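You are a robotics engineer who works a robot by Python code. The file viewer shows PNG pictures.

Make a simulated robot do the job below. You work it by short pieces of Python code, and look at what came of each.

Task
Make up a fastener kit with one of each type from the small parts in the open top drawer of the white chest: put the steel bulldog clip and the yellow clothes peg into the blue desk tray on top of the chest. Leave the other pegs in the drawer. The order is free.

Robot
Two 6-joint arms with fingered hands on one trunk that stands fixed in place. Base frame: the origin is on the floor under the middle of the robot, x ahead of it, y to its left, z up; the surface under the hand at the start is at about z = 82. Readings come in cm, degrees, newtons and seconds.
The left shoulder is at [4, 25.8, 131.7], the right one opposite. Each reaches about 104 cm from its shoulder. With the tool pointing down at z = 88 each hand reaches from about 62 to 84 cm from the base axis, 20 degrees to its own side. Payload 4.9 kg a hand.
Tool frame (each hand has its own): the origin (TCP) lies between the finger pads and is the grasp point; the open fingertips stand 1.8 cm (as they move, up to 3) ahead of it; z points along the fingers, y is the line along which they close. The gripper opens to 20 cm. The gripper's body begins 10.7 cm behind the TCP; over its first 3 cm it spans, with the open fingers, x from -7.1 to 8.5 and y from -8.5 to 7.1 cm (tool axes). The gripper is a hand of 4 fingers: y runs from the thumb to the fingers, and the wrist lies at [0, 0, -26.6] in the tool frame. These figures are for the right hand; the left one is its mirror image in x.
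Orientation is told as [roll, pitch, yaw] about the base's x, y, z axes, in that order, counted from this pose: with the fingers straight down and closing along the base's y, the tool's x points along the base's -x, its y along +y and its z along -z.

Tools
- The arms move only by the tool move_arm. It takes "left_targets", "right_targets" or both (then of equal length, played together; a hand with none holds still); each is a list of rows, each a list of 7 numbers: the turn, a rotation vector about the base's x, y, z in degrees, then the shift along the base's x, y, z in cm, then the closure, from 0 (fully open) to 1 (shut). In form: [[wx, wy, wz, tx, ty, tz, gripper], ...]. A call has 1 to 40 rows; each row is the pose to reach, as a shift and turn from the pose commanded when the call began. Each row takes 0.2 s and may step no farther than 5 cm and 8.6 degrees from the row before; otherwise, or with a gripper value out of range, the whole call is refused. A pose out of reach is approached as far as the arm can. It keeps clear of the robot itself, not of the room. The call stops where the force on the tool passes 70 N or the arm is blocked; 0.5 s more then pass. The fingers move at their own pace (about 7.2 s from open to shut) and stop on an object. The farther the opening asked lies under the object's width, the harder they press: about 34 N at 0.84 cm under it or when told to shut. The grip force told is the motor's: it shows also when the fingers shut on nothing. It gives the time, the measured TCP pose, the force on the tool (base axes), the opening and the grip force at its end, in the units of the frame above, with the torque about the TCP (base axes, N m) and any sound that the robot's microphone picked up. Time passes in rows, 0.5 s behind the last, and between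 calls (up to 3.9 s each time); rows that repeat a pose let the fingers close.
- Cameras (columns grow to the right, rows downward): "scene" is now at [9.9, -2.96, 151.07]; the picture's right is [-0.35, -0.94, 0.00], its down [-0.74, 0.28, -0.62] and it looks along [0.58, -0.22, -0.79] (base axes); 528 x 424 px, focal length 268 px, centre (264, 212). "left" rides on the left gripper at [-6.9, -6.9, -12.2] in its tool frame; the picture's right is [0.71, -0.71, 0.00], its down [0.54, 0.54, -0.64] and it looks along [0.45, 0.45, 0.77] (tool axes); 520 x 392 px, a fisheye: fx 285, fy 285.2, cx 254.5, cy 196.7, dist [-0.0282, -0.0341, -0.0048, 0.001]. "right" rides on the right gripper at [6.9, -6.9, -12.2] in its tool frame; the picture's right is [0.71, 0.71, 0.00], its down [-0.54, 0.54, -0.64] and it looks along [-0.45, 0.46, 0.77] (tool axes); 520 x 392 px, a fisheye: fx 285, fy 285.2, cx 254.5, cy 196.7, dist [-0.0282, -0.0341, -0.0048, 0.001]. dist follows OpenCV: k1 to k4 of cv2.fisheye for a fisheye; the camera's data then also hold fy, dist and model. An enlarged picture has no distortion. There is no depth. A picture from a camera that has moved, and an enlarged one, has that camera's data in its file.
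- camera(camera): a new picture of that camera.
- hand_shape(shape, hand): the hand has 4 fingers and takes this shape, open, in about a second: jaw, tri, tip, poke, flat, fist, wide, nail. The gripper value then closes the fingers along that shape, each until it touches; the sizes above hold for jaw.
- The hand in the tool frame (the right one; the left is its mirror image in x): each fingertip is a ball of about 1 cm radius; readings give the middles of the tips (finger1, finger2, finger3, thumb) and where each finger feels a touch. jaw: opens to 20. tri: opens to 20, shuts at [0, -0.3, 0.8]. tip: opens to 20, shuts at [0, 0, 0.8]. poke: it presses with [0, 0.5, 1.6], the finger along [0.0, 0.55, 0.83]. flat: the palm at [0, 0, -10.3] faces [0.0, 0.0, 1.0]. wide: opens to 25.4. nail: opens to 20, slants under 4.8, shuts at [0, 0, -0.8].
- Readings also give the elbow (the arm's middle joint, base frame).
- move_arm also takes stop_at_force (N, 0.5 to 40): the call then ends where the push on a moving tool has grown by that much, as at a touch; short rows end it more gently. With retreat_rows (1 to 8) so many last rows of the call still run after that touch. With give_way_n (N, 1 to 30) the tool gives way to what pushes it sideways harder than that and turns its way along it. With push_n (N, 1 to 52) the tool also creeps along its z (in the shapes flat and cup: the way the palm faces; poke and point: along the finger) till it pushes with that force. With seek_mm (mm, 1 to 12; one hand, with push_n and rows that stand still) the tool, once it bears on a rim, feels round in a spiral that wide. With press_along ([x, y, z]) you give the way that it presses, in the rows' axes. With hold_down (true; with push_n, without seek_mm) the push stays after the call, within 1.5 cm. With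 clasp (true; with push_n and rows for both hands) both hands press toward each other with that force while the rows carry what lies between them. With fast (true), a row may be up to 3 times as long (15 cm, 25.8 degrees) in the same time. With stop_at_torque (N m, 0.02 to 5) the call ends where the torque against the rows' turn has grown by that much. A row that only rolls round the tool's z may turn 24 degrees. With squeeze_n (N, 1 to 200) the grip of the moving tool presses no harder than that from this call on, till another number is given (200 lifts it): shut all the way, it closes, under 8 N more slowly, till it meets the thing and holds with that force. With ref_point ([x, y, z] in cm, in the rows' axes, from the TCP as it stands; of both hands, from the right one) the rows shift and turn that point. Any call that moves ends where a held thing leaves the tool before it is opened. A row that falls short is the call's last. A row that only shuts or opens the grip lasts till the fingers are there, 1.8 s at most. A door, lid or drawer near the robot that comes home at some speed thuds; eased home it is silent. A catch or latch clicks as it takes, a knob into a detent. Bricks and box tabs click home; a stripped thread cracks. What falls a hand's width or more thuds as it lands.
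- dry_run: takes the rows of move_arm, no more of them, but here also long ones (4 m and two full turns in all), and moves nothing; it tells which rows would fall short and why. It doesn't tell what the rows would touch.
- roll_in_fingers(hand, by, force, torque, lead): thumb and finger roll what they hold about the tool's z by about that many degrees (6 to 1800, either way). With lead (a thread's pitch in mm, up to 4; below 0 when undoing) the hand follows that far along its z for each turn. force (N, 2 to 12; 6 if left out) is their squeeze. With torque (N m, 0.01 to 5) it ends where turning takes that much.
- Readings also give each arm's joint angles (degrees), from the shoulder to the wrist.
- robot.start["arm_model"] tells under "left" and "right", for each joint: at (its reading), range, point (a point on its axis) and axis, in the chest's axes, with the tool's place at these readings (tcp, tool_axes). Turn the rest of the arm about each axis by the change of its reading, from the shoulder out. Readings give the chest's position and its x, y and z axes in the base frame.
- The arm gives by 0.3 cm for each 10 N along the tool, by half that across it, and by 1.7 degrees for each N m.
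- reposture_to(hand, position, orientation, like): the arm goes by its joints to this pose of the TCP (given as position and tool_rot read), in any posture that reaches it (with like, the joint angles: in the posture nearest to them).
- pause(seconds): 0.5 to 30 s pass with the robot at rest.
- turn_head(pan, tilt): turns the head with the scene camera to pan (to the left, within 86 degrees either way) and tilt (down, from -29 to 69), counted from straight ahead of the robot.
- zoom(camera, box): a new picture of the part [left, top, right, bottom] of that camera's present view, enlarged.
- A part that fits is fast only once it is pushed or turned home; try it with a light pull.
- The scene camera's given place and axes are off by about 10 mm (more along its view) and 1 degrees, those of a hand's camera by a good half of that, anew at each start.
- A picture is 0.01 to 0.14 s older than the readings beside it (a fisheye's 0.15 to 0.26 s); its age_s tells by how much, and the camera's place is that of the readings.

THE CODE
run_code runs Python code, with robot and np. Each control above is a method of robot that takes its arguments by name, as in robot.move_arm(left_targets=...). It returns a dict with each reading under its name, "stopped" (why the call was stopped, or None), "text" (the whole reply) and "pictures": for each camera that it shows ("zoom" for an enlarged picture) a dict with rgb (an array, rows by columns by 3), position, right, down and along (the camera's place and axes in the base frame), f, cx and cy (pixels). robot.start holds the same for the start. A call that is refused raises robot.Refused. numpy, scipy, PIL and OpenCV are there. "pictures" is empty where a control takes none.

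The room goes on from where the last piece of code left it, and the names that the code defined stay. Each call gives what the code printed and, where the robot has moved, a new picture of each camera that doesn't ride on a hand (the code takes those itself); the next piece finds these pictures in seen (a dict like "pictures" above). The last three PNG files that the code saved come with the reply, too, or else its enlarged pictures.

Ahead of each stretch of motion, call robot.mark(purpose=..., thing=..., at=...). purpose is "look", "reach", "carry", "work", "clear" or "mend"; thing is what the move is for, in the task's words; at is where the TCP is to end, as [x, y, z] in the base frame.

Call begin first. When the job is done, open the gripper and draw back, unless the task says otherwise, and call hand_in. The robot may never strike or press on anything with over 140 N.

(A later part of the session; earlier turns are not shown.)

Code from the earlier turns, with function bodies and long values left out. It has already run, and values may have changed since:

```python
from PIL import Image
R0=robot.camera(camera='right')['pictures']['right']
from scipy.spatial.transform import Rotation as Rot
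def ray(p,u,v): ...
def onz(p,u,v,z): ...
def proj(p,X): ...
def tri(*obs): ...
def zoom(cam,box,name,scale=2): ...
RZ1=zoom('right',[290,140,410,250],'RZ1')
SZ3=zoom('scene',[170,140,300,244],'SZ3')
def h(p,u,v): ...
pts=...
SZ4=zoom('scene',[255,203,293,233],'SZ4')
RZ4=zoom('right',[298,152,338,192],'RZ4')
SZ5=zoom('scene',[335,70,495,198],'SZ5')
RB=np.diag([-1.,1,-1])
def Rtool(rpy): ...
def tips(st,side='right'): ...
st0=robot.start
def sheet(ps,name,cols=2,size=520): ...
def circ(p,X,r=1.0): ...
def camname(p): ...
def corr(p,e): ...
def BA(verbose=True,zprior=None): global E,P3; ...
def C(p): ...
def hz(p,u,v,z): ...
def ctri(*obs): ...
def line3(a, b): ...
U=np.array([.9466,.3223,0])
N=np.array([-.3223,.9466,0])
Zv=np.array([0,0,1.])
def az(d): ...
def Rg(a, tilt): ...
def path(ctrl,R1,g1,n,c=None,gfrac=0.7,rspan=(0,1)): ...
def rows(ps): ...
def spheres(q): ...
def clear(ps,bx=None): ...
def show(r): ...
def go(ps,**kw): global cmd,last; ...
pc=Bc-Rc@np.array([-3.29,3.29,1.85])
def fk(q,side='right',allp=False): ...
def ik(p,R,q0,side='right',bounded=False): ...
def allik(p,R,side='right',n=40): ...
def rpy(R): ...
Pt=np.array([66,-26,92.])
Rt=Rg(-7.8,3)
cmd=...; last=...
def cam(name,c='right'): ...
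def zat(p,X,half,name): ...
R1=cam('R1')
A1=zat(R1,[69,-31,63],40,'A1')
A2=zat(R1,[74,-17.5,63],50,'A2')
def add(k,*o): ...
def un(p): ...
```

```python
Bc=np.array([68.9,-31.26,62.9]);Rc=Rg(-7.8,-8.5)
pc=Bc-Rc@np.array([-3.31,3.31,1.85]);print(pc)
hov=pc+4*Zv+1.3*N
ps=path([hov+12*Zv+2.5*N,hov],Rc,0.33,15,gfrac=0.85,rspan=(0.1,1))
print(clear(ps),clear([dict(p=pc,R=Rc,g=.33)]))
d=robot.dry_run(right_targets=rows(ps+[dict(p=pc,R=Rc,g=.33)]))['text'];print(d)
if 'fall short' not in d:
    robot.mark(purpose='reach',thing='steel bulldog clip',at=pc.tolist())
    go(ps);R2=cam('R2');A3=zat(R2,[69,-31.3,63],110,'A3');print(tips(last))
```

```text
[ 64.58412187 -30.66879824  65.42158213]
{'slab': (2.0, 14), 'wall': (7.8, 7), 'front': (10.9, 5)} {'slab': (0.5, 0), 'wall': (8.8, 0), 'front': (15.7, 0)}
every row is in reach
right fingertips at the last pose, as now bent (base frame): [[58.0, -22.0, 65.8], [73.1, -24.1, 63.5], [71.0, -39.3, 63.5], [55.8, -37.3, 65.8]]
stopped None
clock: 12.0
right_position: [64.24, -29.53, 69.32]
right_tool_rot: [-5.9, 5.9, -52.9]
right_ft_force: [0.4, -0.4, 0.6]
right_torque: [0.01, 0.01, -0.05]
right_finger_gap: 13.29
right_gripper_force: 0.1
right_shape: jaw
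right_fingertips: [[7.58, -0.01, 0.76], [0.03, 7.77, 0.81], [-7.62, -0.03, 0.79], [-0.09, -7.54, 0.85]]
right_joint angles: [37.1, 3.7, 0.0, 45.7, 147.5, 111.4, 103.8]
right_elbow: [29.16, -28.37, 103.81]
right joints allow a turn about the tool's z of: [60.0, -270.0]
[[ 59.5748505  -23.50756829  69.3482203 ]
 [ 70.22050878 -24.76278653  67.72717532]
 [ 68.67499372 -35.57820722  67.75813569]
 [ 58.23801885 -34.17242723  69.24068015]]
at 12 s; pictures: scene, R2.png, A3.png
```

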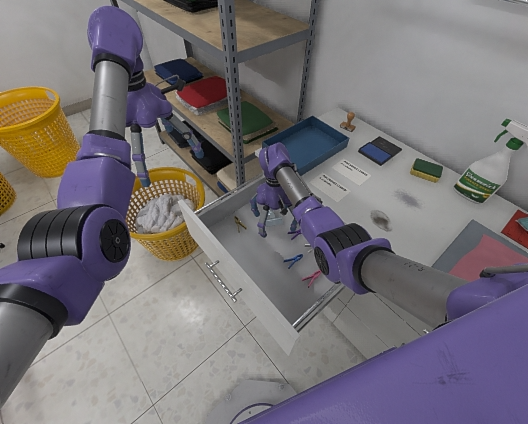

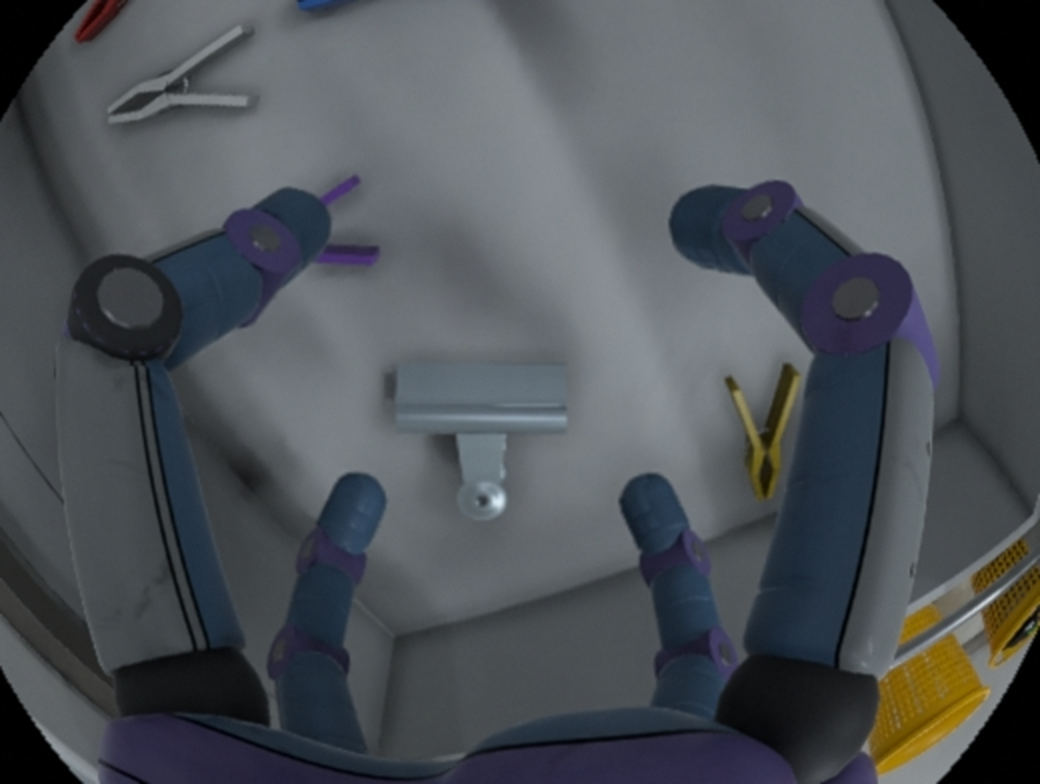

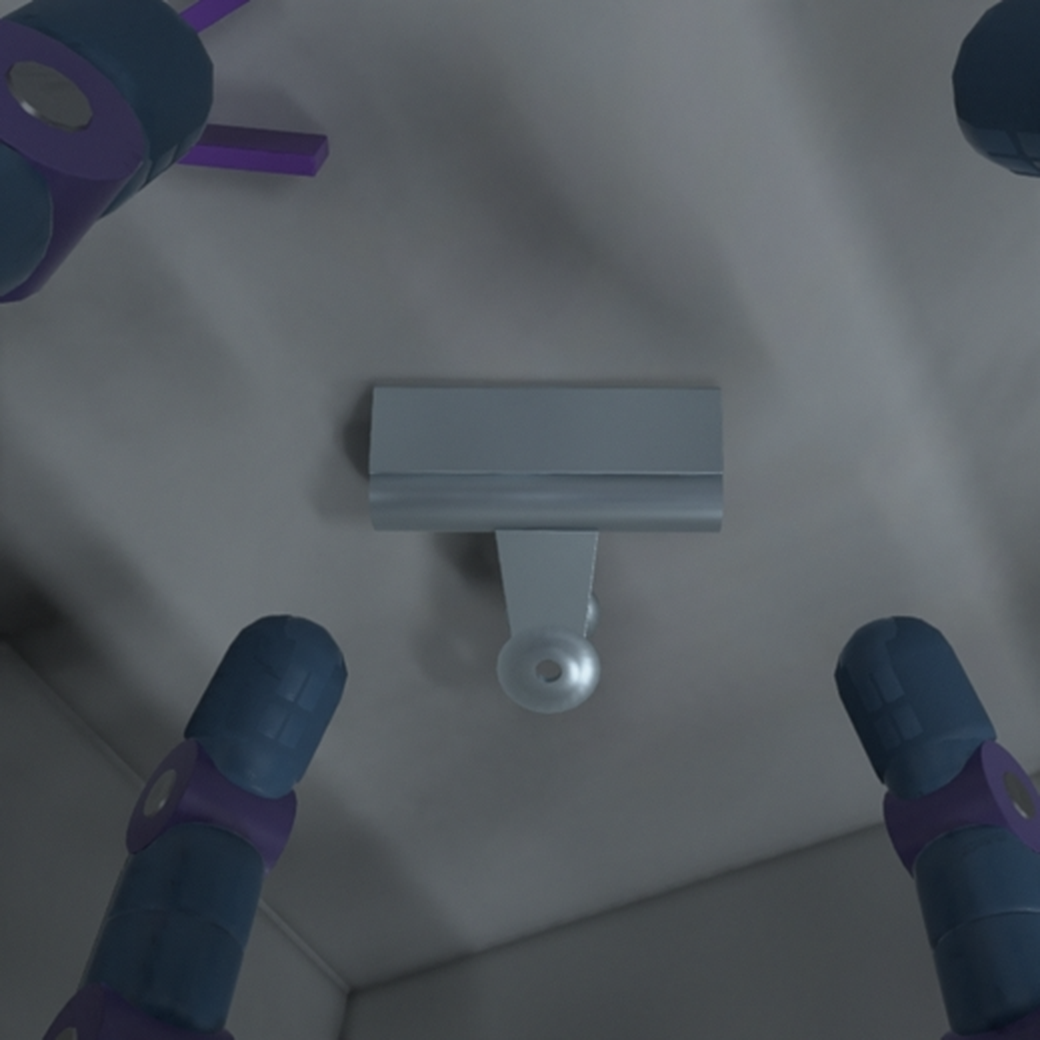

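```python
st2=last
add('clip hole',h(A3,548,670));add('clip lip L',h(A3,720,388));add('clip lip R',h(A3,374,387));add('clip plate L',h(A3,723,472));add('clip plate R',h(A3,369,473))
add('clip neck L',h(A3,586,636));add('clip neck R',h(A3,511,637))
add('peg pivot top',h(R2,765,449));add('peg nose top',h(R2,765,498))
add('back corner',h(A3,350,991),h(SZ3,864,374),h(R1,390,350))
add('front corner',h(R2,958,420),h(RZ1,804,656))
BA()
print(un(P3['back corner']),un(P3['front corner']))
def totool(X,st): return (Rtool(st['right_tool_rot']).T@(X-np.array(st['right_position'])))
def onplane(p,st,u,v,ax,val):
    o,d=ray(C(p),u/2,v/2);o=totool(o,st);d=Rtool(st['right_tool_rot']).T@d;return (o+d*(val-o[ax])/d[ax]).round(2)
for nm,p,st,l in(('open',R0,st0,[(864,296),(820,169)]),('.33',R2,st2,[(855,298),(756,206)])):
    print(nm,'f1',[onplane(p,st,u,v,1,-1.15) for u,v in l])
for nm,p,st,l in(('open',R0,st0,[(134,297),(179,173)]),('.33',R2,st2,[(130,298),(264,237)])):
    print(nm,'thumb',[onplane(p,st,u,v,0,1.2) for u,v in l])
print('f2 from scene',[onplane(SZ5,st0,u,v,0,w) for u,v,w in[(217,432,1.15),(149,516,1.1),(358,296,0)]])
print('barrel back',hz(A3,374,529,63.1),hz(A3,720,531,63.1))
```

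```text
cost 37.6362168265619 {'scene': array([-0.23, -0.95,  0.88, -0.48,  1.23,  0.59]), 'right': array([ 0.37, -0.67, -0.78, -0.01, -0.21,  0.02])} {'top': np.float64(82.08), 'peg': np.float64(62.72), 'rim': np.float64(86.37)}
peg nose top [ 76.23 -17.29  62.72]
peg pivot top [ 72.84 -17.73  62.7 ]
peg legA top [ 69.18 -19.73  62.72]
peg legB top [ 68.78 -16.58  62.71]
clip hole [ 72.71 -31.76  63.91]
clip lip L [ 67.39 -27.3   61.65]
pink pivot [ 41.04 -34.8   62.74]
pink nose [ 42.21 -38.22  62.72]
blue pivot [ 49.63 -31.75  62.74]
blue nose [ 50.34 -35.22  62.73]
card1 a [ 69.45 -50.53  82.08]
card1 b [ 57.82 -55.03  82.08]
card1 c [ 55.11 -48.03  82.09]
card1 d [ 66.65 -43.53  82.08]
card2 a [ 73.29 -61.83  82.07]
card2 b [ 61.54 -66.3   82.07]
card2 c [ 58.81 -59.33  82.08]
card2 d [ 70.54 -54.84  82.08]
tray top near front [ 70.11 -40.46  86.36]
tray bot near front [ 69.96 -40.43  82.07]
tray top near back [ 78.74 -66.71  86.37]
tray top far front [ 88.5  -34.16  86.37]
clip lip R [ 66.4  -34.58  61.59]
clip plate L [ 68.67 -27.47  62.96]
clip plate R [ 67.67 -34.76  62.9 ]
clip neck L [ 72.   -30.84  63.72]
clip neck R [ 71.78 -32.44  63.74]
back corner [ 86.16 -40.08  62.07]
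front corner [73.87 -2.81 62.04]
[ 68.64 -65.71  62.07] [ 69.02 -26.47  62.04]
open f1 [array([ 9.1 , -1.15, -5.7 ]), array([10.38, -1.15, -2.01])]
.33 f1 [array([ 9.06, -1.15, -5.85]), array([ 8.84, -1.15, -1.8 ])]
open thumb [array([ 1.2 , -9.14, -5.75]), array([  1.2 , -10.43,  -2.18])]
.33 thumb [array([ 1.2 , -9.28, -6.01]), array([ 1.2 , -8.08, -2.27])]
f2 from scene [array([ 1.15,  9.33, -5.75]), array([ 1.1 , 10.65, -1.88]), array([  0.  ,   5.82, -10.58])]
barrel back [ 68.98 -34.91  63.1 ] [ 70.03 -27.63  63.1 ]
at 12 s; pictures: none, as the robot has not moved
```

```python
def spheres(q):
    r=11-10*q['g'];S=[]
    # knuckles: the proximal link stays out until the distal links run out of length
    kr=min(9.2,r+3.6);kz=-10.6+np.sqrt(5.95**2-(kr-5.8)**2)
    ch=[(r,.8,1.05),(min(10.5,r+1.8),-1.7,1.5),((min(10.5,r+1.8)+kr)/2,(kz-1.7)/2,1.2),(kr,kz,1.6),((kr+5.8)/2,(kz-10.6)/2,1.3),(5.8,-10.6,1.3)]
    for d in ([1,0],[0,1],[-1,0],[0,-1]):
        for rr,z,rad in ch:S.append([d[0]*rr,d[1]*rr,z,rad])
    for t in range(0,360,20):
        for zz in(-12,-15): S.append([*(5.7*az(t)[:2]),zz,1.5])
    S.append([7.8,-7.8,-13.3,3]);S.append([0,0,-20,4.2])
    S=np.array(S);return q['p']+S[:,:3]@q['R'].T,S[:,3]
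Bc=np.array([68.83,-31.2,62.5]);Rc=Rg(-7.8,-10)
pc=Bc-Rc@np.array([-3.28,3.35,0.8]);print(pc)
ps=path([pc+2.2*Zv,pc+0.7*Zv],Rc,0.33,8)
ps+=[dict(p=pc+dz*Zv,R=Rc,g=.33) for dz in np.arange(0.55,-0.7,-0.11)]
print(clear(ps))
robot.mark(purpose='reach',thing='steel bulldog clip',at=pc.tolist())
go(ps,stop_at_force=2.5);print(tips(last).round(2));R3=cam('R3');A4=zat(R3,[69,-31.3,63],90,'A4')
```

```text
[ 64.386737   -30.64130839  64.10192934]
{'slab': (0.4, 6), 'wall': (6.3, 0), 'front': (12.5, 0)}
stopped stopped in row 15 (right hand): the force on the tool changed by as much as was asked; the commanded pose now lies on the row's line, as far along as the tool got
clock: 16.0
right_position: [64.37, -30.67, 64.29]
right_tool_rot: [-6.8, 6.7, -53.0]
right_ft_force: [-0.5, -0.2, 1.0]
right_torque: [-0.05, -0.04, 0.03]
right_finger_gap: 13.35
right_gripper_force: 0.0
right_shape: jaw
right_fingertips: [[7.67, -0.02, 0.85], [0.03, 7.77, 0.81], [-7.65, -0.01, 0.77], [-0.09, -7.54, 0.85]]
right_touch: [-, [-0.63, 7.93, 1.89], [-7.94, 0.62, 1.91], -]
right_joint angles: [46.4, 4.2, 0.0, 21.7, 156.0, 92.9, 110.6]
right_elbow: [33.24, -28.58, 108.4]
right joints allow a turn about the tool's z of: [60.0, -280.0]
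stopped in row 15 (right hand): the force on the tool changed by as much as was asked; the commanded pose now lies on the row's line, as far along as the tool got
[[ 59.63 -24.58  64.35]
 [ 70.32 -25.9   62.58]
 [ 68.81 -36.73  62.64]
 [ 58.37 -35.31  64.33]]
at 16 s; pictures: scene, R3.png, A4.png
```

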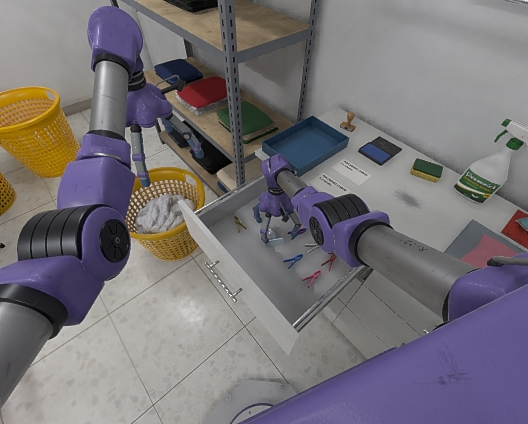

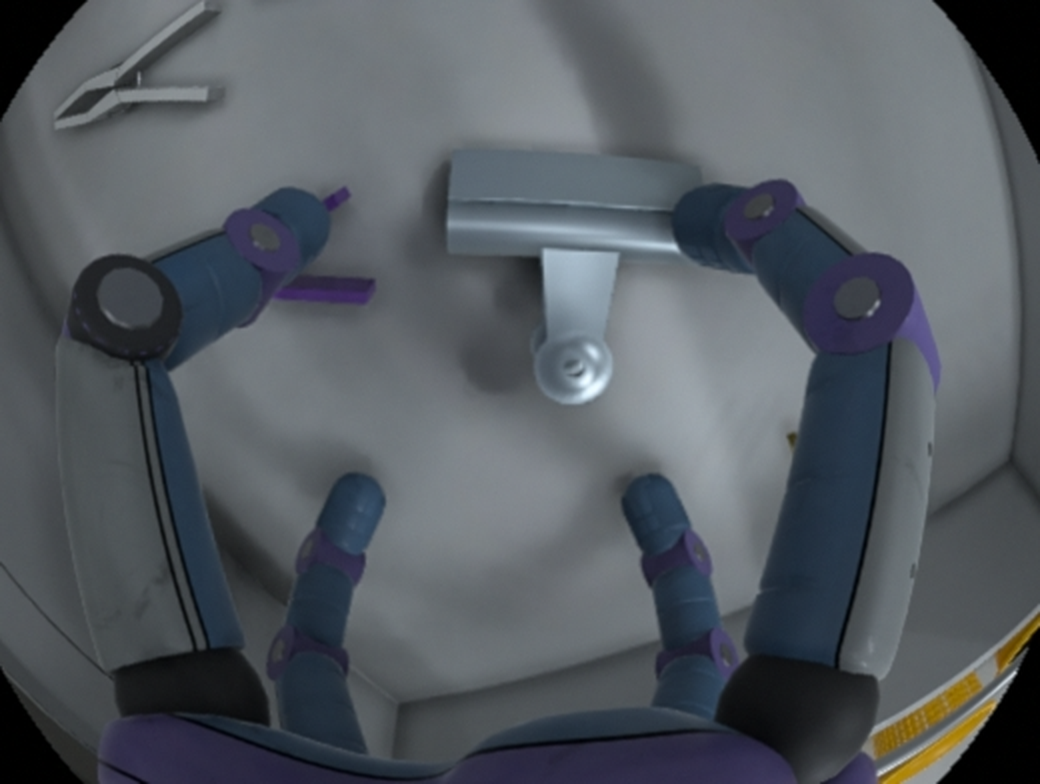

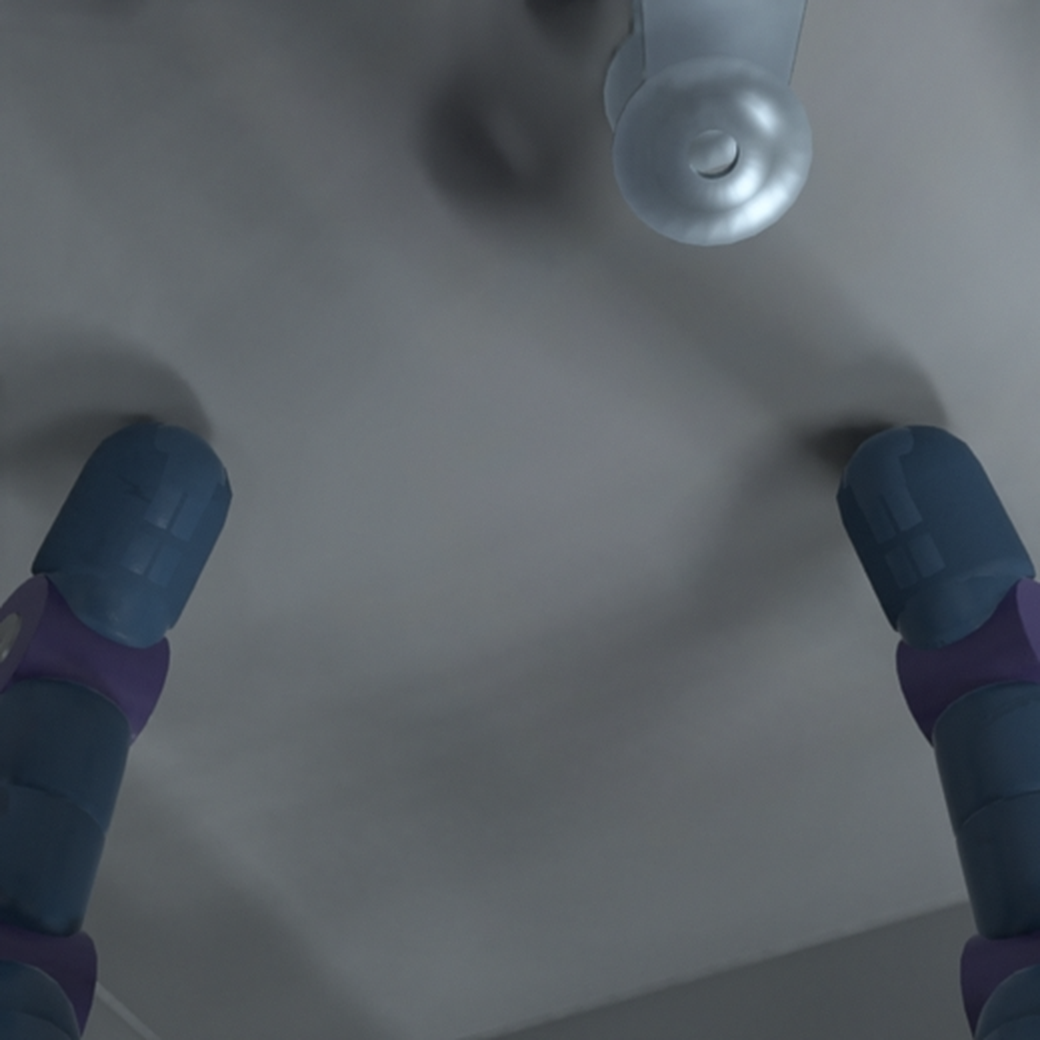

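```python
st3=last
R4=cam('R4');A5=zoom('right',[205,55,375,225],'A5');S5=zoom('scene',[215,190,315,270],'S5')
zf=61.5
print('lipR',hz(R3,454,151,61.62),'lipL',hz(R3,699,166,61.62),'hole',hz(R3,574,367,63.9))
print('purple',hz(R3,371,297,62.7),hz(R3,345,197,62.7),'before',hz(R2,374,260,62.7),hz(R2,357,182,62.7))
print('white',hz(R3,57,120,62.7),hz(R2,109,116,62.7))
print('corner',hz(R3,398,703,62.05),hz(R3,1011,462,62.05))
print(np.abs(R4['rgb'].astype(int)-R3['rgb']).mean())
```

```text
A5 520 520 {'position': array([ 56.92, -29.71,  77.99]), 'right': array([0.136 , 0.9907, 0.0013]), 'down': array([ 0.8546, -0.118 ,  0.5057]), 'along': array([ 0.5012, -0.0677, -0.8627]), 'f': 738.4, 'cx': 143.7, 'cy': 441.0, 'age_s': 0.182}
S5 528 424 {'position': array([  9.9 ,  -2.96, 151.07]), 'right': array([-0.3503, -0.9366,  0.    ]), 'down': array([-0.7375,  0.2759, -0.6164]), 'along': array([ 0.5773, -0.2159, -0.7875]), 'f': 1414.2, 'cx': 258.7, 'cy': 117.0, 'age_s': 0.039}
lipR [ 57.45 -31.05  61.62] lipL [ 58.64 -23.86  61.62] hole [ 63.75 -28.44  63.9 ]
purple [ 61.2  -34.13  62.7 ] [ 58.06 -34.21  62.7 ] before [ 61.22 -34.19  62.7 ] [ 58.06 -34.17  62.7 ]
white [ 51.59 -44.99  62.7 ] [ 51.61 -45.08  62.7 ]
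corner [ 85.76 -40.12  62.05] [73.81 -2.92 62.05]
6.074331174777603
at 16 s; pictures: R4.png, A5.png, S5.png
```

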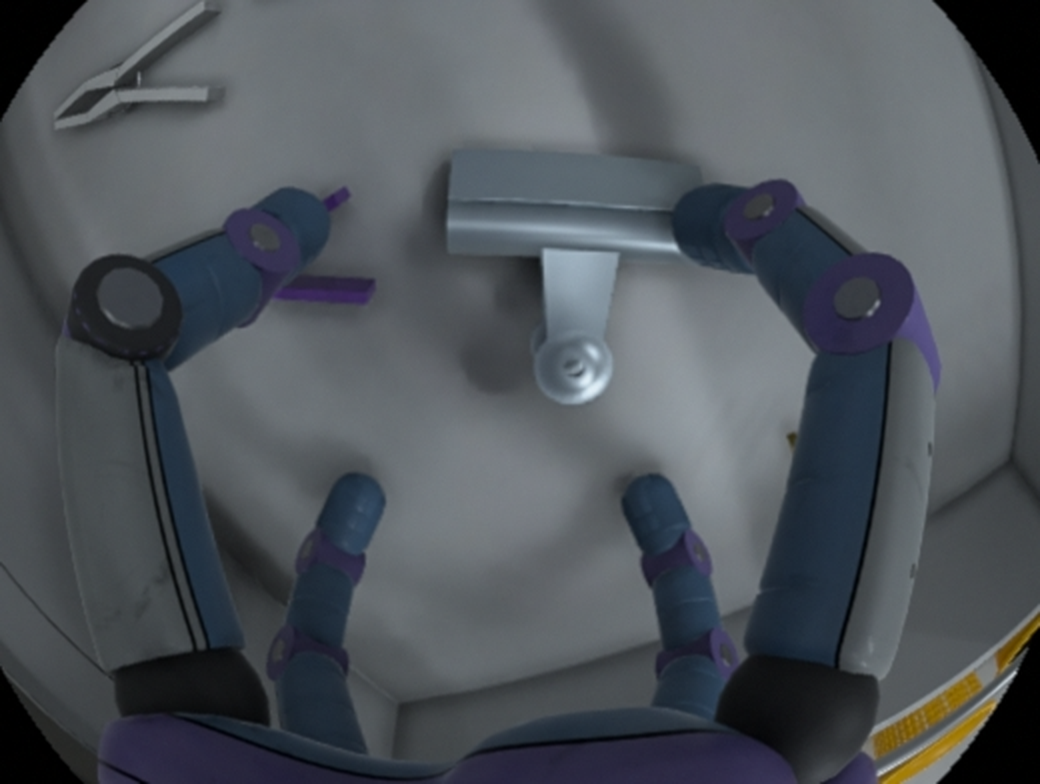

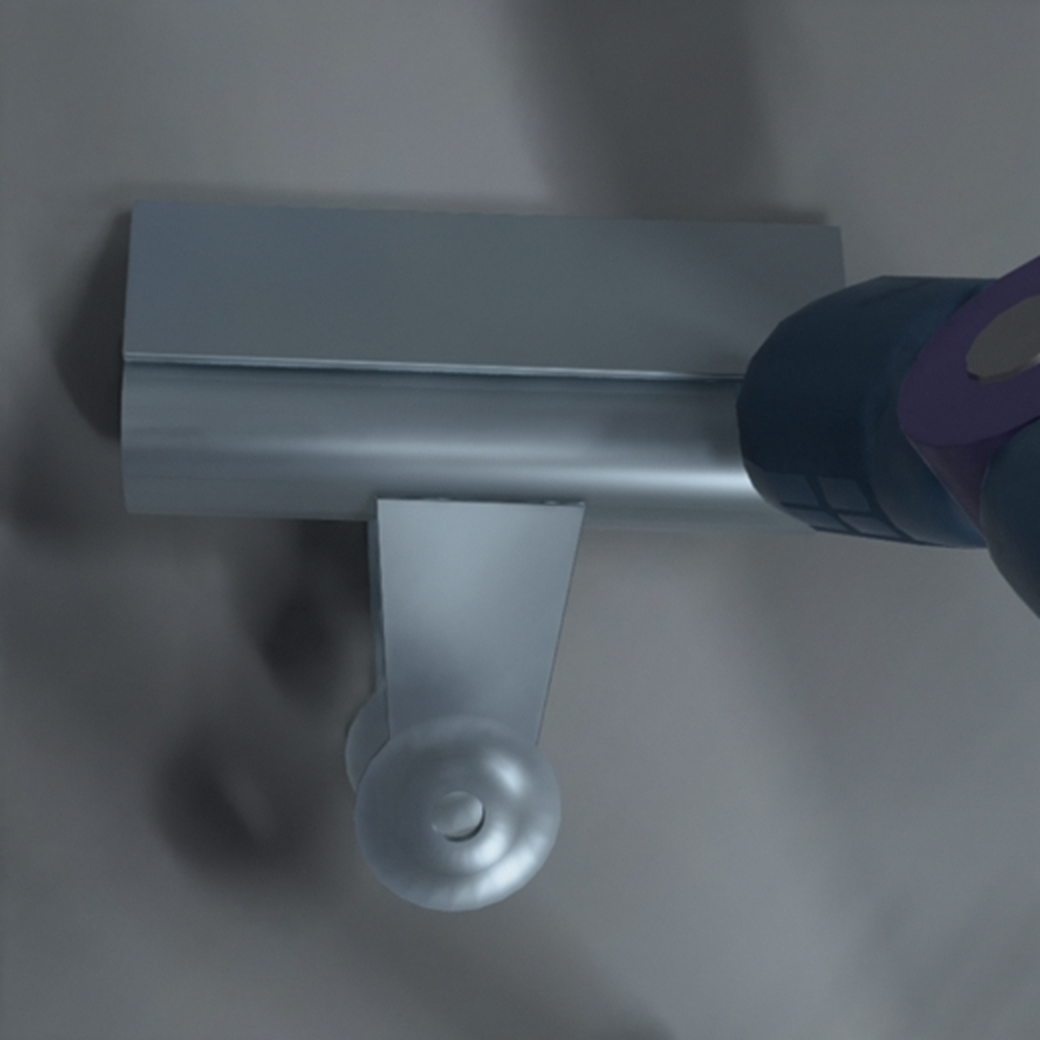

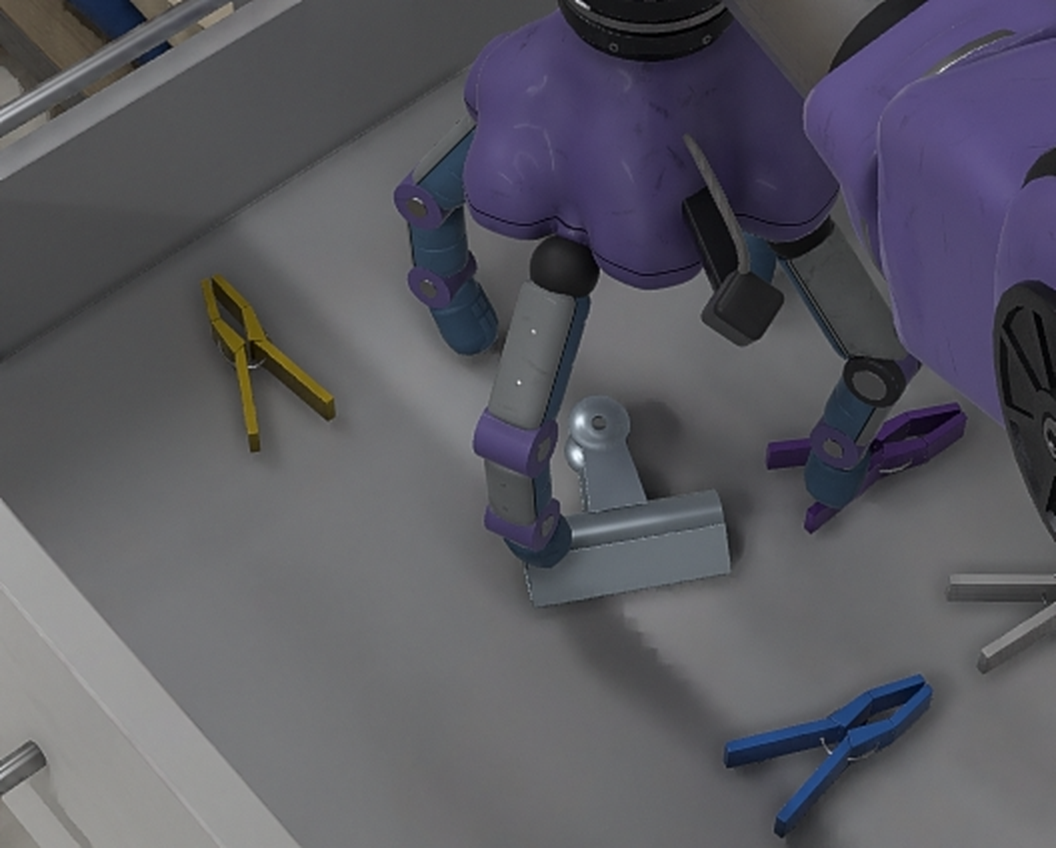

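```python
lR,lL=hz(A5,134,203,61.62),hz(A5,840,226,61.62)
print(lR,lL,hz(A5,457,816,63.9),hz(A5,124,357,62.93),hz(A5,128,512,62.6),hz(A5,810,533,62.6))
print(ctri(h(A5,134,203),h(S5,730,572)),ctri(h(A5,840,226),h(S5,534,606)),ctri(h(A5,457,816),h(S5,599,422)))
print('yellow',hz(S5,249,342,62.7),hz(S5,211,278,62.7))
ac=np.degrees(np.arctan2(*(lL-lR)[[1,0]]))-90;Bc=(lR+lL)/2+1.95*az(ac);Bc[2]=62.58;print(ac,Bc)
ft=np.array(last['right_fingertips']);m_open=(ft[0]+ft[3])/2
Rc=Rg(ac,7);m_grip=np.array([3.3,-3.3,0.83]);pc=Bc-Rc@m_grip;print(pc)
c0=dict(cmd,p=cmd['p']+cmd['R']@m_open);M1=pc+Rc@m_open
q=path([c0['p']+2.0*Zv,M1+4.5*Zv,M1+3*Zv,M1+2.2*Zv,M1+0.6*Zv],Rc,0.352,12,c=c0,gfrac=.2,rspan=(0,.8))
ps=[dict(k,p=k['p']-k['R']@m_open) for k in q]
ps+=[dict(p=pc+dz*Zv,R=Rc,g=.352) for dz in np.arange(0.45,-0.5,-0.11)]
for k in ps[:13]:
    r=10.95-10*k['g'];print([np.r_[(X-Bc)@az(ac),(X-Bc)@az(ac+90),X[2]].round(2) for X in (k['p']+k['R']@[r,0,.83],k['p']+k['R']@[0,-r,.83],k['p']+k['R']@[0,r,.83])])
print(clear(ps));print(robot.dry_run(right_targets=rows(ps))['text'])
```

```text
[ 57.43 -31.04  61.62] [ 58.66 -23.81  61.62] [ 63.8  -28.44  63.9 ] [ 58.69 -31.26  62.93] [ 60.32 -31.57  62.6 ] [ 61.57 -24.3   62.6 ]
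(array([ 57.44, -31.02,  61.61]), [0.02, 0.02]) (array([ 58.68, -23.8 ,  61.66]), [0.04, 0.04]) (array([ 63.86, -28.43,  63.86]), [0.04, 0.04])
yellow [ 72.85 -17.72  62.7 ] [ 76.29 -17.31  62.7 ]
-9.654977095656164 [ 59.96737935 -27.75204379  62.58      ]
[ 64.43416756 -28.51195382  63.97256592]
[array([-0.74,  3.04, 64.61]), array([-0.41, -7.65, 64.61]), array([ 9.8 ,  3.37, 62.89])]
[array([-0.66,  3.04, 64.95]), array([-0.36, -7.51, 64.96]), array([ 9.79,  3.34, 63.49])]
[array([-0.63,  3.21, 65.39]), array([-0.36, -7.29, 65.4 ]), array([ 9.81,  3.47, 64.26])]
[array([-0.62,  3.58, 65.83]), array([-0.4 , -6.92, 65.84]), array([ 9.86,  3.81, 65.08])]
[array([-0.62,  4.16, 66.09]), array([-0.45, -6.35, 66.1 ]), array([ 9.88,  4.33, 65.76])]
[array([-0.62,  4.78, 65.91]), array([-0.5 , -5.73, 65.92]), array([ 9.88,  4.9 , 66.03])]
[array([-0.61,  5.11, 65.35]), array([-0.54, -5.4 , 65.36]), array([ 9.88,  5.19, 65.91])]
[array([-0.6 ,  5.22, 64.73]), array([-0.56, -5.29, 64.74]), array([ 9.87,  5.25, 65.71])]
[array([-0.58,  5.25, 64.16]), array([-0.58, -5.26, 64.16]), array([ 9.85,  5.25, 65.44])]
[array([-0.58,  5.25, 63.68]), array([-0.58, -5.25, 63.68]), array([ 9.85,  5.25, 64.96])]
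[array([-0.58,  5.25, 63.32]), array([-0.58, -5.25, 63.32]), array([ 9.85,  5.25, 64.6 ])]
[array([-0.58,  5.25, 63.11]), array([-0.58, -5.25, 63.11]), array([ 9.85,  5.25, 64.39])]
[array([-0.58,  5.25, 62.96]), array([-0.58, -5.25, 62.96]), array([ 9.85,  5.25, 64.24])]
{'slab': (0.6, 0), 'wall': (6.5, 0), 'front': (11.2, 11)}
every row is in reach
right fingertips at the last pose, as now bent (base frame): [[60.1, -22.2, 62.1], [70.8, -24.0, 63.4], [69.0, -34.8, 63.4], [58.4, -32.9, 62.1]]
at 16 s; pictures: scene
```

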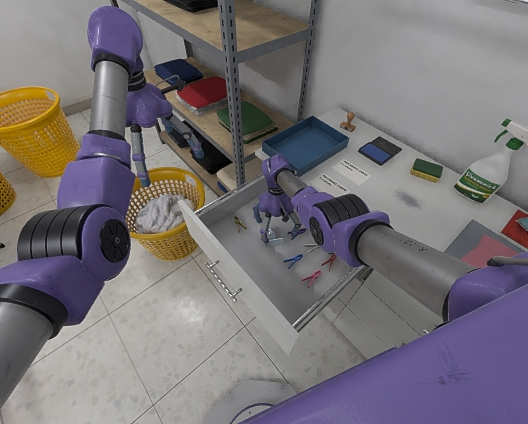

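```python
q=path([c0['p']+1.2*Zv,M1+3.4*Zv,M1+2.6*Zv,M1+2.0*Zv,M1+0.35*Zv],Rc,0.352,11,c=c0,gfrac=.05,rspan=(0,.8))
ps=[dict(k,p=k['p']-k['R']@m_open) for k in q]
ps+=[dict(p=pc+dz*Zv,R=Rc,g=.352) for dz in (0.22,0.12)]
robot.mark(purpose='mend',thing='steel bulldog clip',at=pc.tolist())
go(ps,stop_at_force=3);print(tips(last).round(2));R5=cam('R5');S6=zoom('scene',[225,200,305,264],'S6')
print('lipR',hz(R3,454,151,61.62))
```

```text
stopped None
clock: 19.0
right_position: [64.62, -28.31, 64.23]
right_tool_rot: [5.0, -4.8, -54.8]
right_ft_force: [0.7, -0.8, -0.1]
right_torque: [-0.04, 0.01, -0.04]
right_finger_gap: 12.85
right_gripper_force: 0.0
right_shape: jaw
right_fingertips: [[7.41, 0.04, 0.75], [0.0, 7.42, 0.81], [-7.46, -0.07, 0.77], [-0.04, -7.34, 0.8]]
right_joint angles: [24.3, 1.9, 0.0, 58.0, 154.2, 89.9, 117.3]
right_elbow: [22.16, -27.12, 99.04]
right joints allow a turn about the tool's z of: [50.0, -290.0]
[[ 60.49 -22.27  62.87]
 [ 70.73 -24.02  64.07]
 [ 68.94 -34.44  64.08]
 [ 58.79 -32.62  62.8 ]]
S6 528 424 {'position': array([  9.91,  -2.96, 151.06]), 'right': array([-0.3504, -0.9366,  0.    ]), 'down': array([-0.7376,  0.2759, -0.6163]), 'along': array([ 0.5772, -0.2159, -0.7875]), 'f': 1767.7, 'cx': 257.4, 'cy': 80.0, 'age_s': 0.047}
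lipR [ 57.45 -31.05  61.62]
at 19 s; pictures: scene, R5.png, S6.png
```

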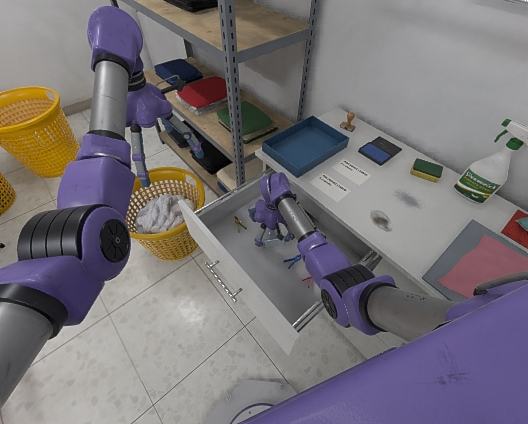

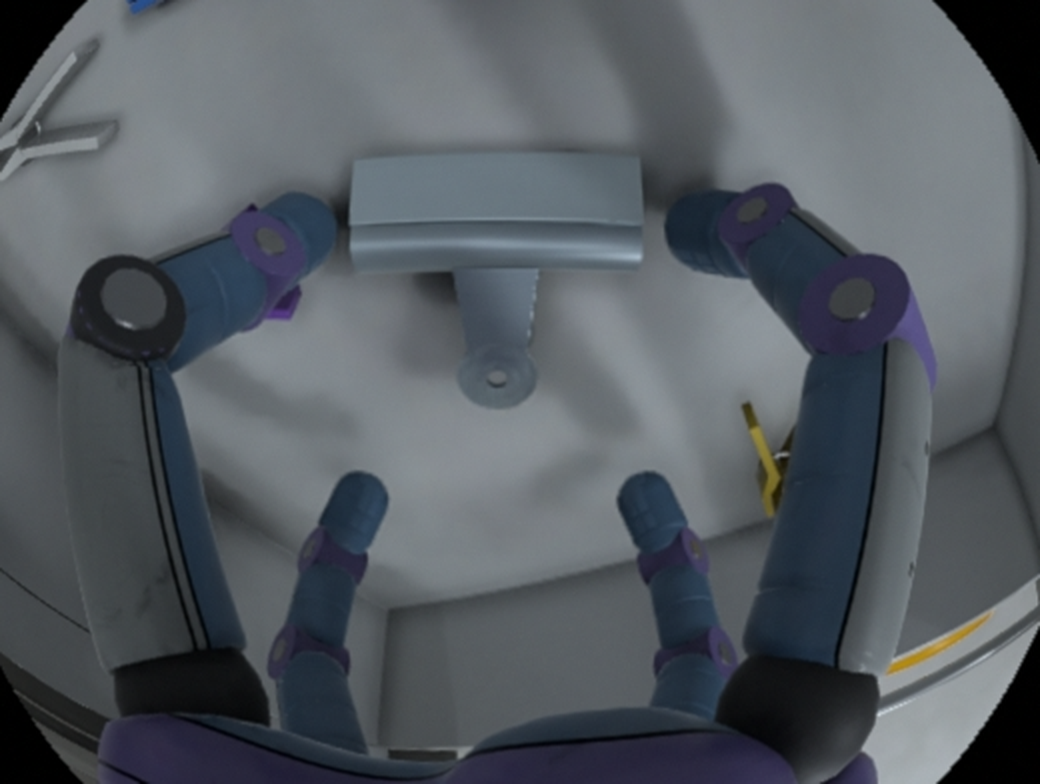

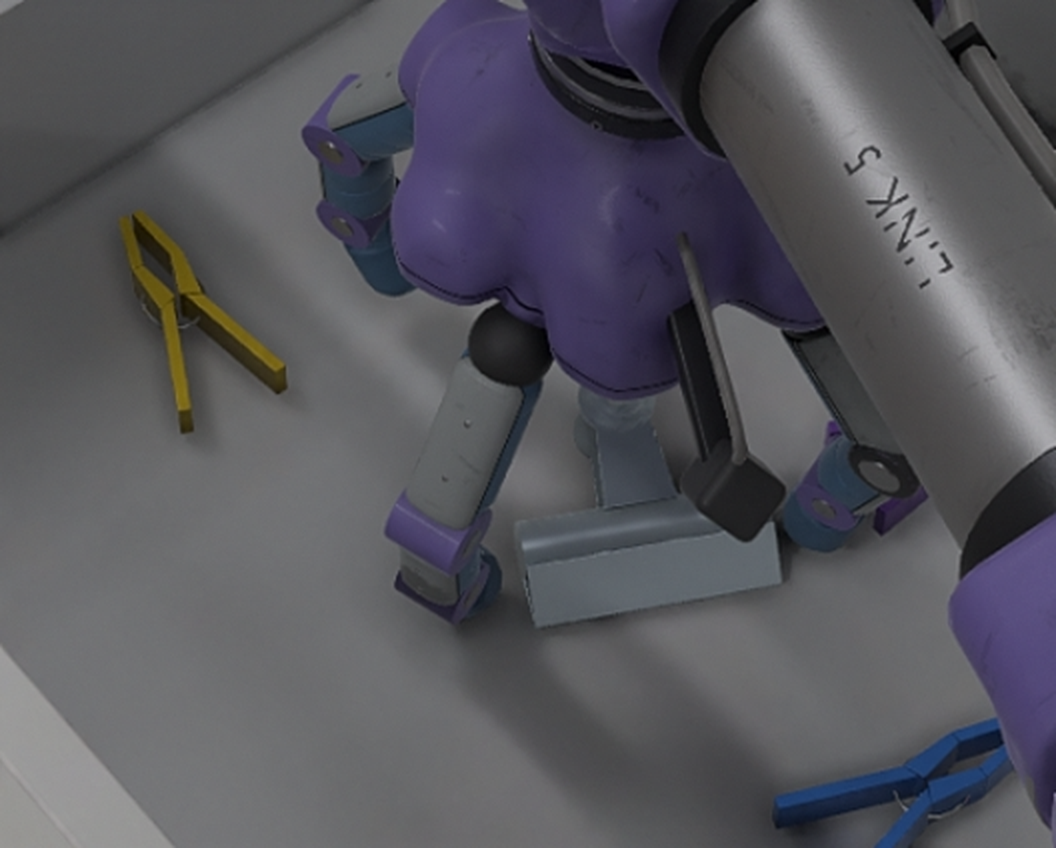

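```python
cmd['p']=np.array(last['right_position'])
pg=cmd['p']+[-0.2,-0.1,-0.13]
robot.mark(purpose='reach',thing='steel bulldog clip',at=pg.tolist())
go([dict(p=pg,R=Rc,g=g) for g in (.38,.41,.44,.47,.48,.48)],squeeze_n=8);print(tips(last).round(2));R6=cam('R6')
```

```text
stopped None
clock: 20.9
right_position: [64.31, -28.45, 63.86]
right_tool_rot: [5.0, -4.9, -54.8]
right_ft_force: [0.8, -0.3, -0.2]
right_mean force: [-0.04, 0.13, 0.28]
right_torque: [-0.02, 0.05, -0.04]
right_finger_gap: 10.22
right_gripper_force: 0.8
right_shape: jaw
right_fingertips: [[6.22, 0.23, 0.76], [0.02, 5.7, 0.64], [-5.67, 0.01, 0.7], [0.04, -6.16, 0.8]]
right_touch: [[5.62, -0.29, 0.85], -, -, [0.47, -5.71, 0.75]]
right_joint angles: [23.9, 2.0, 0.0, 58.4, 154.3, 89.8, 117.3]
right_elbow: [22.01, -27.01, 98.9]
right joints allow a turn about the tool's z of: [50.0, -290.0]
[[ 61.02 -23.27  62.59]
 [ 68.99 -25.14  63.72]
 [ 67.66 -33.07  63.65]
 [ 59.4  -32.01  62.53]]
at 21 s; pictures: scene, R6.png
```

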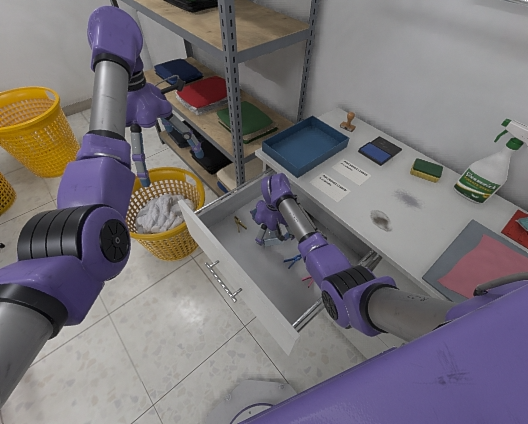

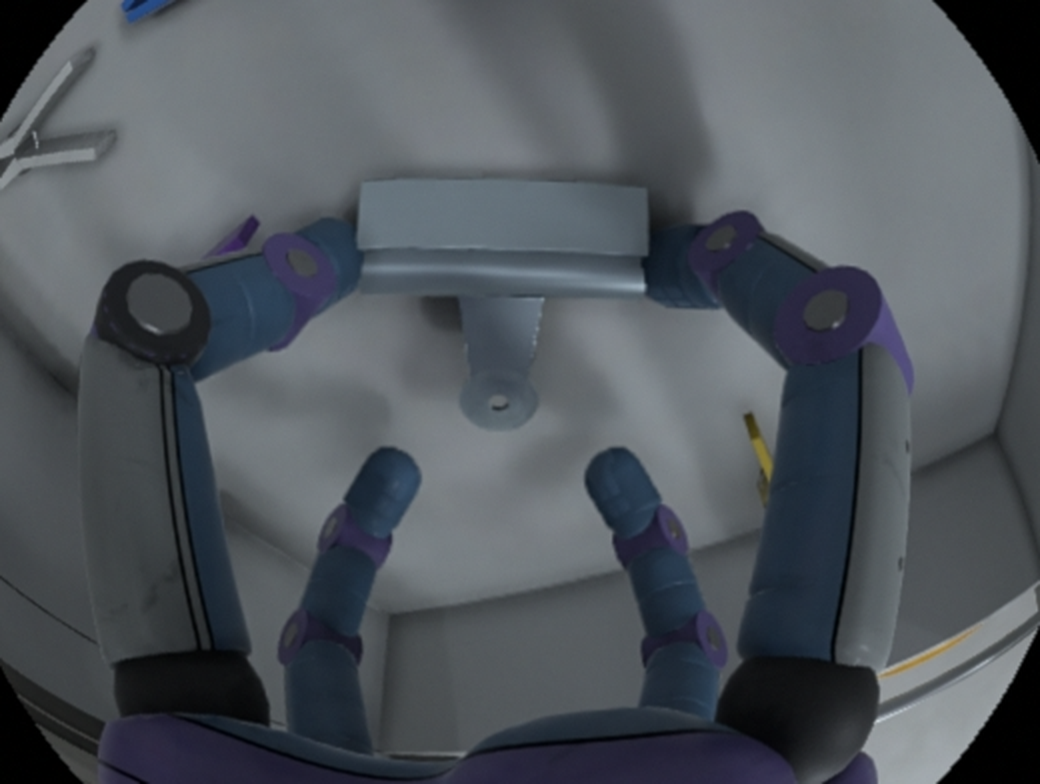

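```python
go([dict(p=pg,R=Rc,g=g) for g in (.505,.53,.53)],squeeze_n=6);print(tips(last).round(2));R6=cam('R6')
```

```text
stopped None
clock: 21.6
right_position: [64.3, -28.44, 63.85]
right_tool_rot: [5.0, -4.9, -54.9]
right_ft_force: [0.2, 1.0, 0.2]
right_mean force: [-0.06, 0.21, 0.23]
right_torque: [0.0, -0.03, 0.02]
right_finger_gap: 9.86
right_gripper_force: 5.5
right_shape: jaw
right_fingertips: [[6.04, 0.24, 0.75], [-0.03, 5.23, 0.6], [-5.13, -0.03, 0.63], [0.04, -6.16, 0.8]]
right_touch: [[5.51, -0.24, 0.73], -, -, [0.48, -5.62, 0.71]]
right_joint angles: [23.9, 2.0, 0.0, 58.3, 154.3, 89.8, 117.3]
right_elbow: [22.01, -27.01, 98.9]
right joints allow a turn about the tool's z of: [50.0, -290.0]
[[ 61.12 -23.39  62.61]
 [ 68.63 -25.45  63.71]
 [ 67.29 -32.65  63.66]
 [ 59.38 -31.99  62.52]]
at 22 s; pictures: scene, R6.png
```

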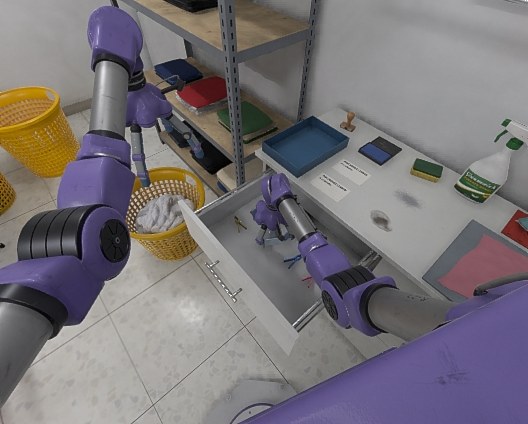

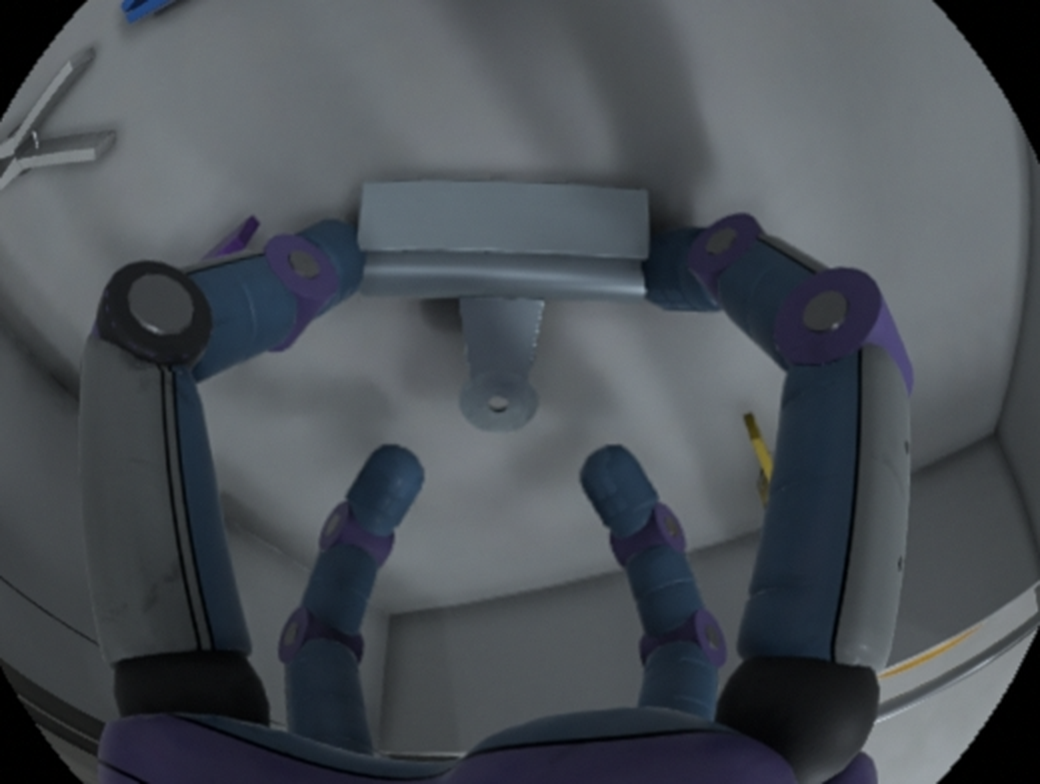

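```python
Rt1=Rot.from_rotvec(-np.radians(13)*az(-10+90)).as_matrix()@Rtool([0,0,5-45])
robot.mark(purpose='carry',thing='steel bulldog clip',at=[81.5,-46.5,85.0])
ps=path([pg+3*Zv+0.8*N],Rc,.53,4)
go(ps);print(tips(last).round(2));R7=cam('R7');S7=zoom('scene',[225,195,305,259],'S7')
```

```text
stopped None
clock: 22.8
right_position: [63.88, -27.79, 66.85]
right_tool_rot: [5.0, -4.9, -54.8]
right_ft_force: [0.3, -0.2, -0.6]
right_torque: [-0.01, -0.02, -0.02]
right_finger_gap: 9.86
right_gripper_force: 6.4
right_shape: jaw
right_fingertips: [[6.04, 0.24, 0.75], [-0.03, 5.23, 0.6], [-5.13, -0.03, 0.63], [0.04, -6.16, 0.8]]
right_touch: [[5.55, -0.19, 0.7], -, -, [0.57, -5.55, 0.78]]
right_joint angles: [22.2, 1.5, 0.0, 65.1, 151.1, 96.3, 114.9]
right_elbow: [21.09, -26.87, 98.46]
right joints allow a turn about the tool's z of: [50.0, -280.0]
[[ 60.7  -22.75  65.61]
 [ 68.2  -24.79  66.71]
 [ 66.88 -32.    66.66]
 [ 58.97 -31.35  65.52]]
S7 528 424 {'position': array([  9.9 ,  -2.96, 151.07]), 'right': array([-0.3504, -0.9366,  0.    ]), 'down': array([-0.7376,  0.2759, -0.6163]), 'along': array([ 0.5772, -0.2159, -0.7875]), 'f': 1767.7, 'cx': 257.4, 'cy': 113.0, 'age_s': 0.029}
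at 23 s; pictures: scene, R7.png, S7.png
```

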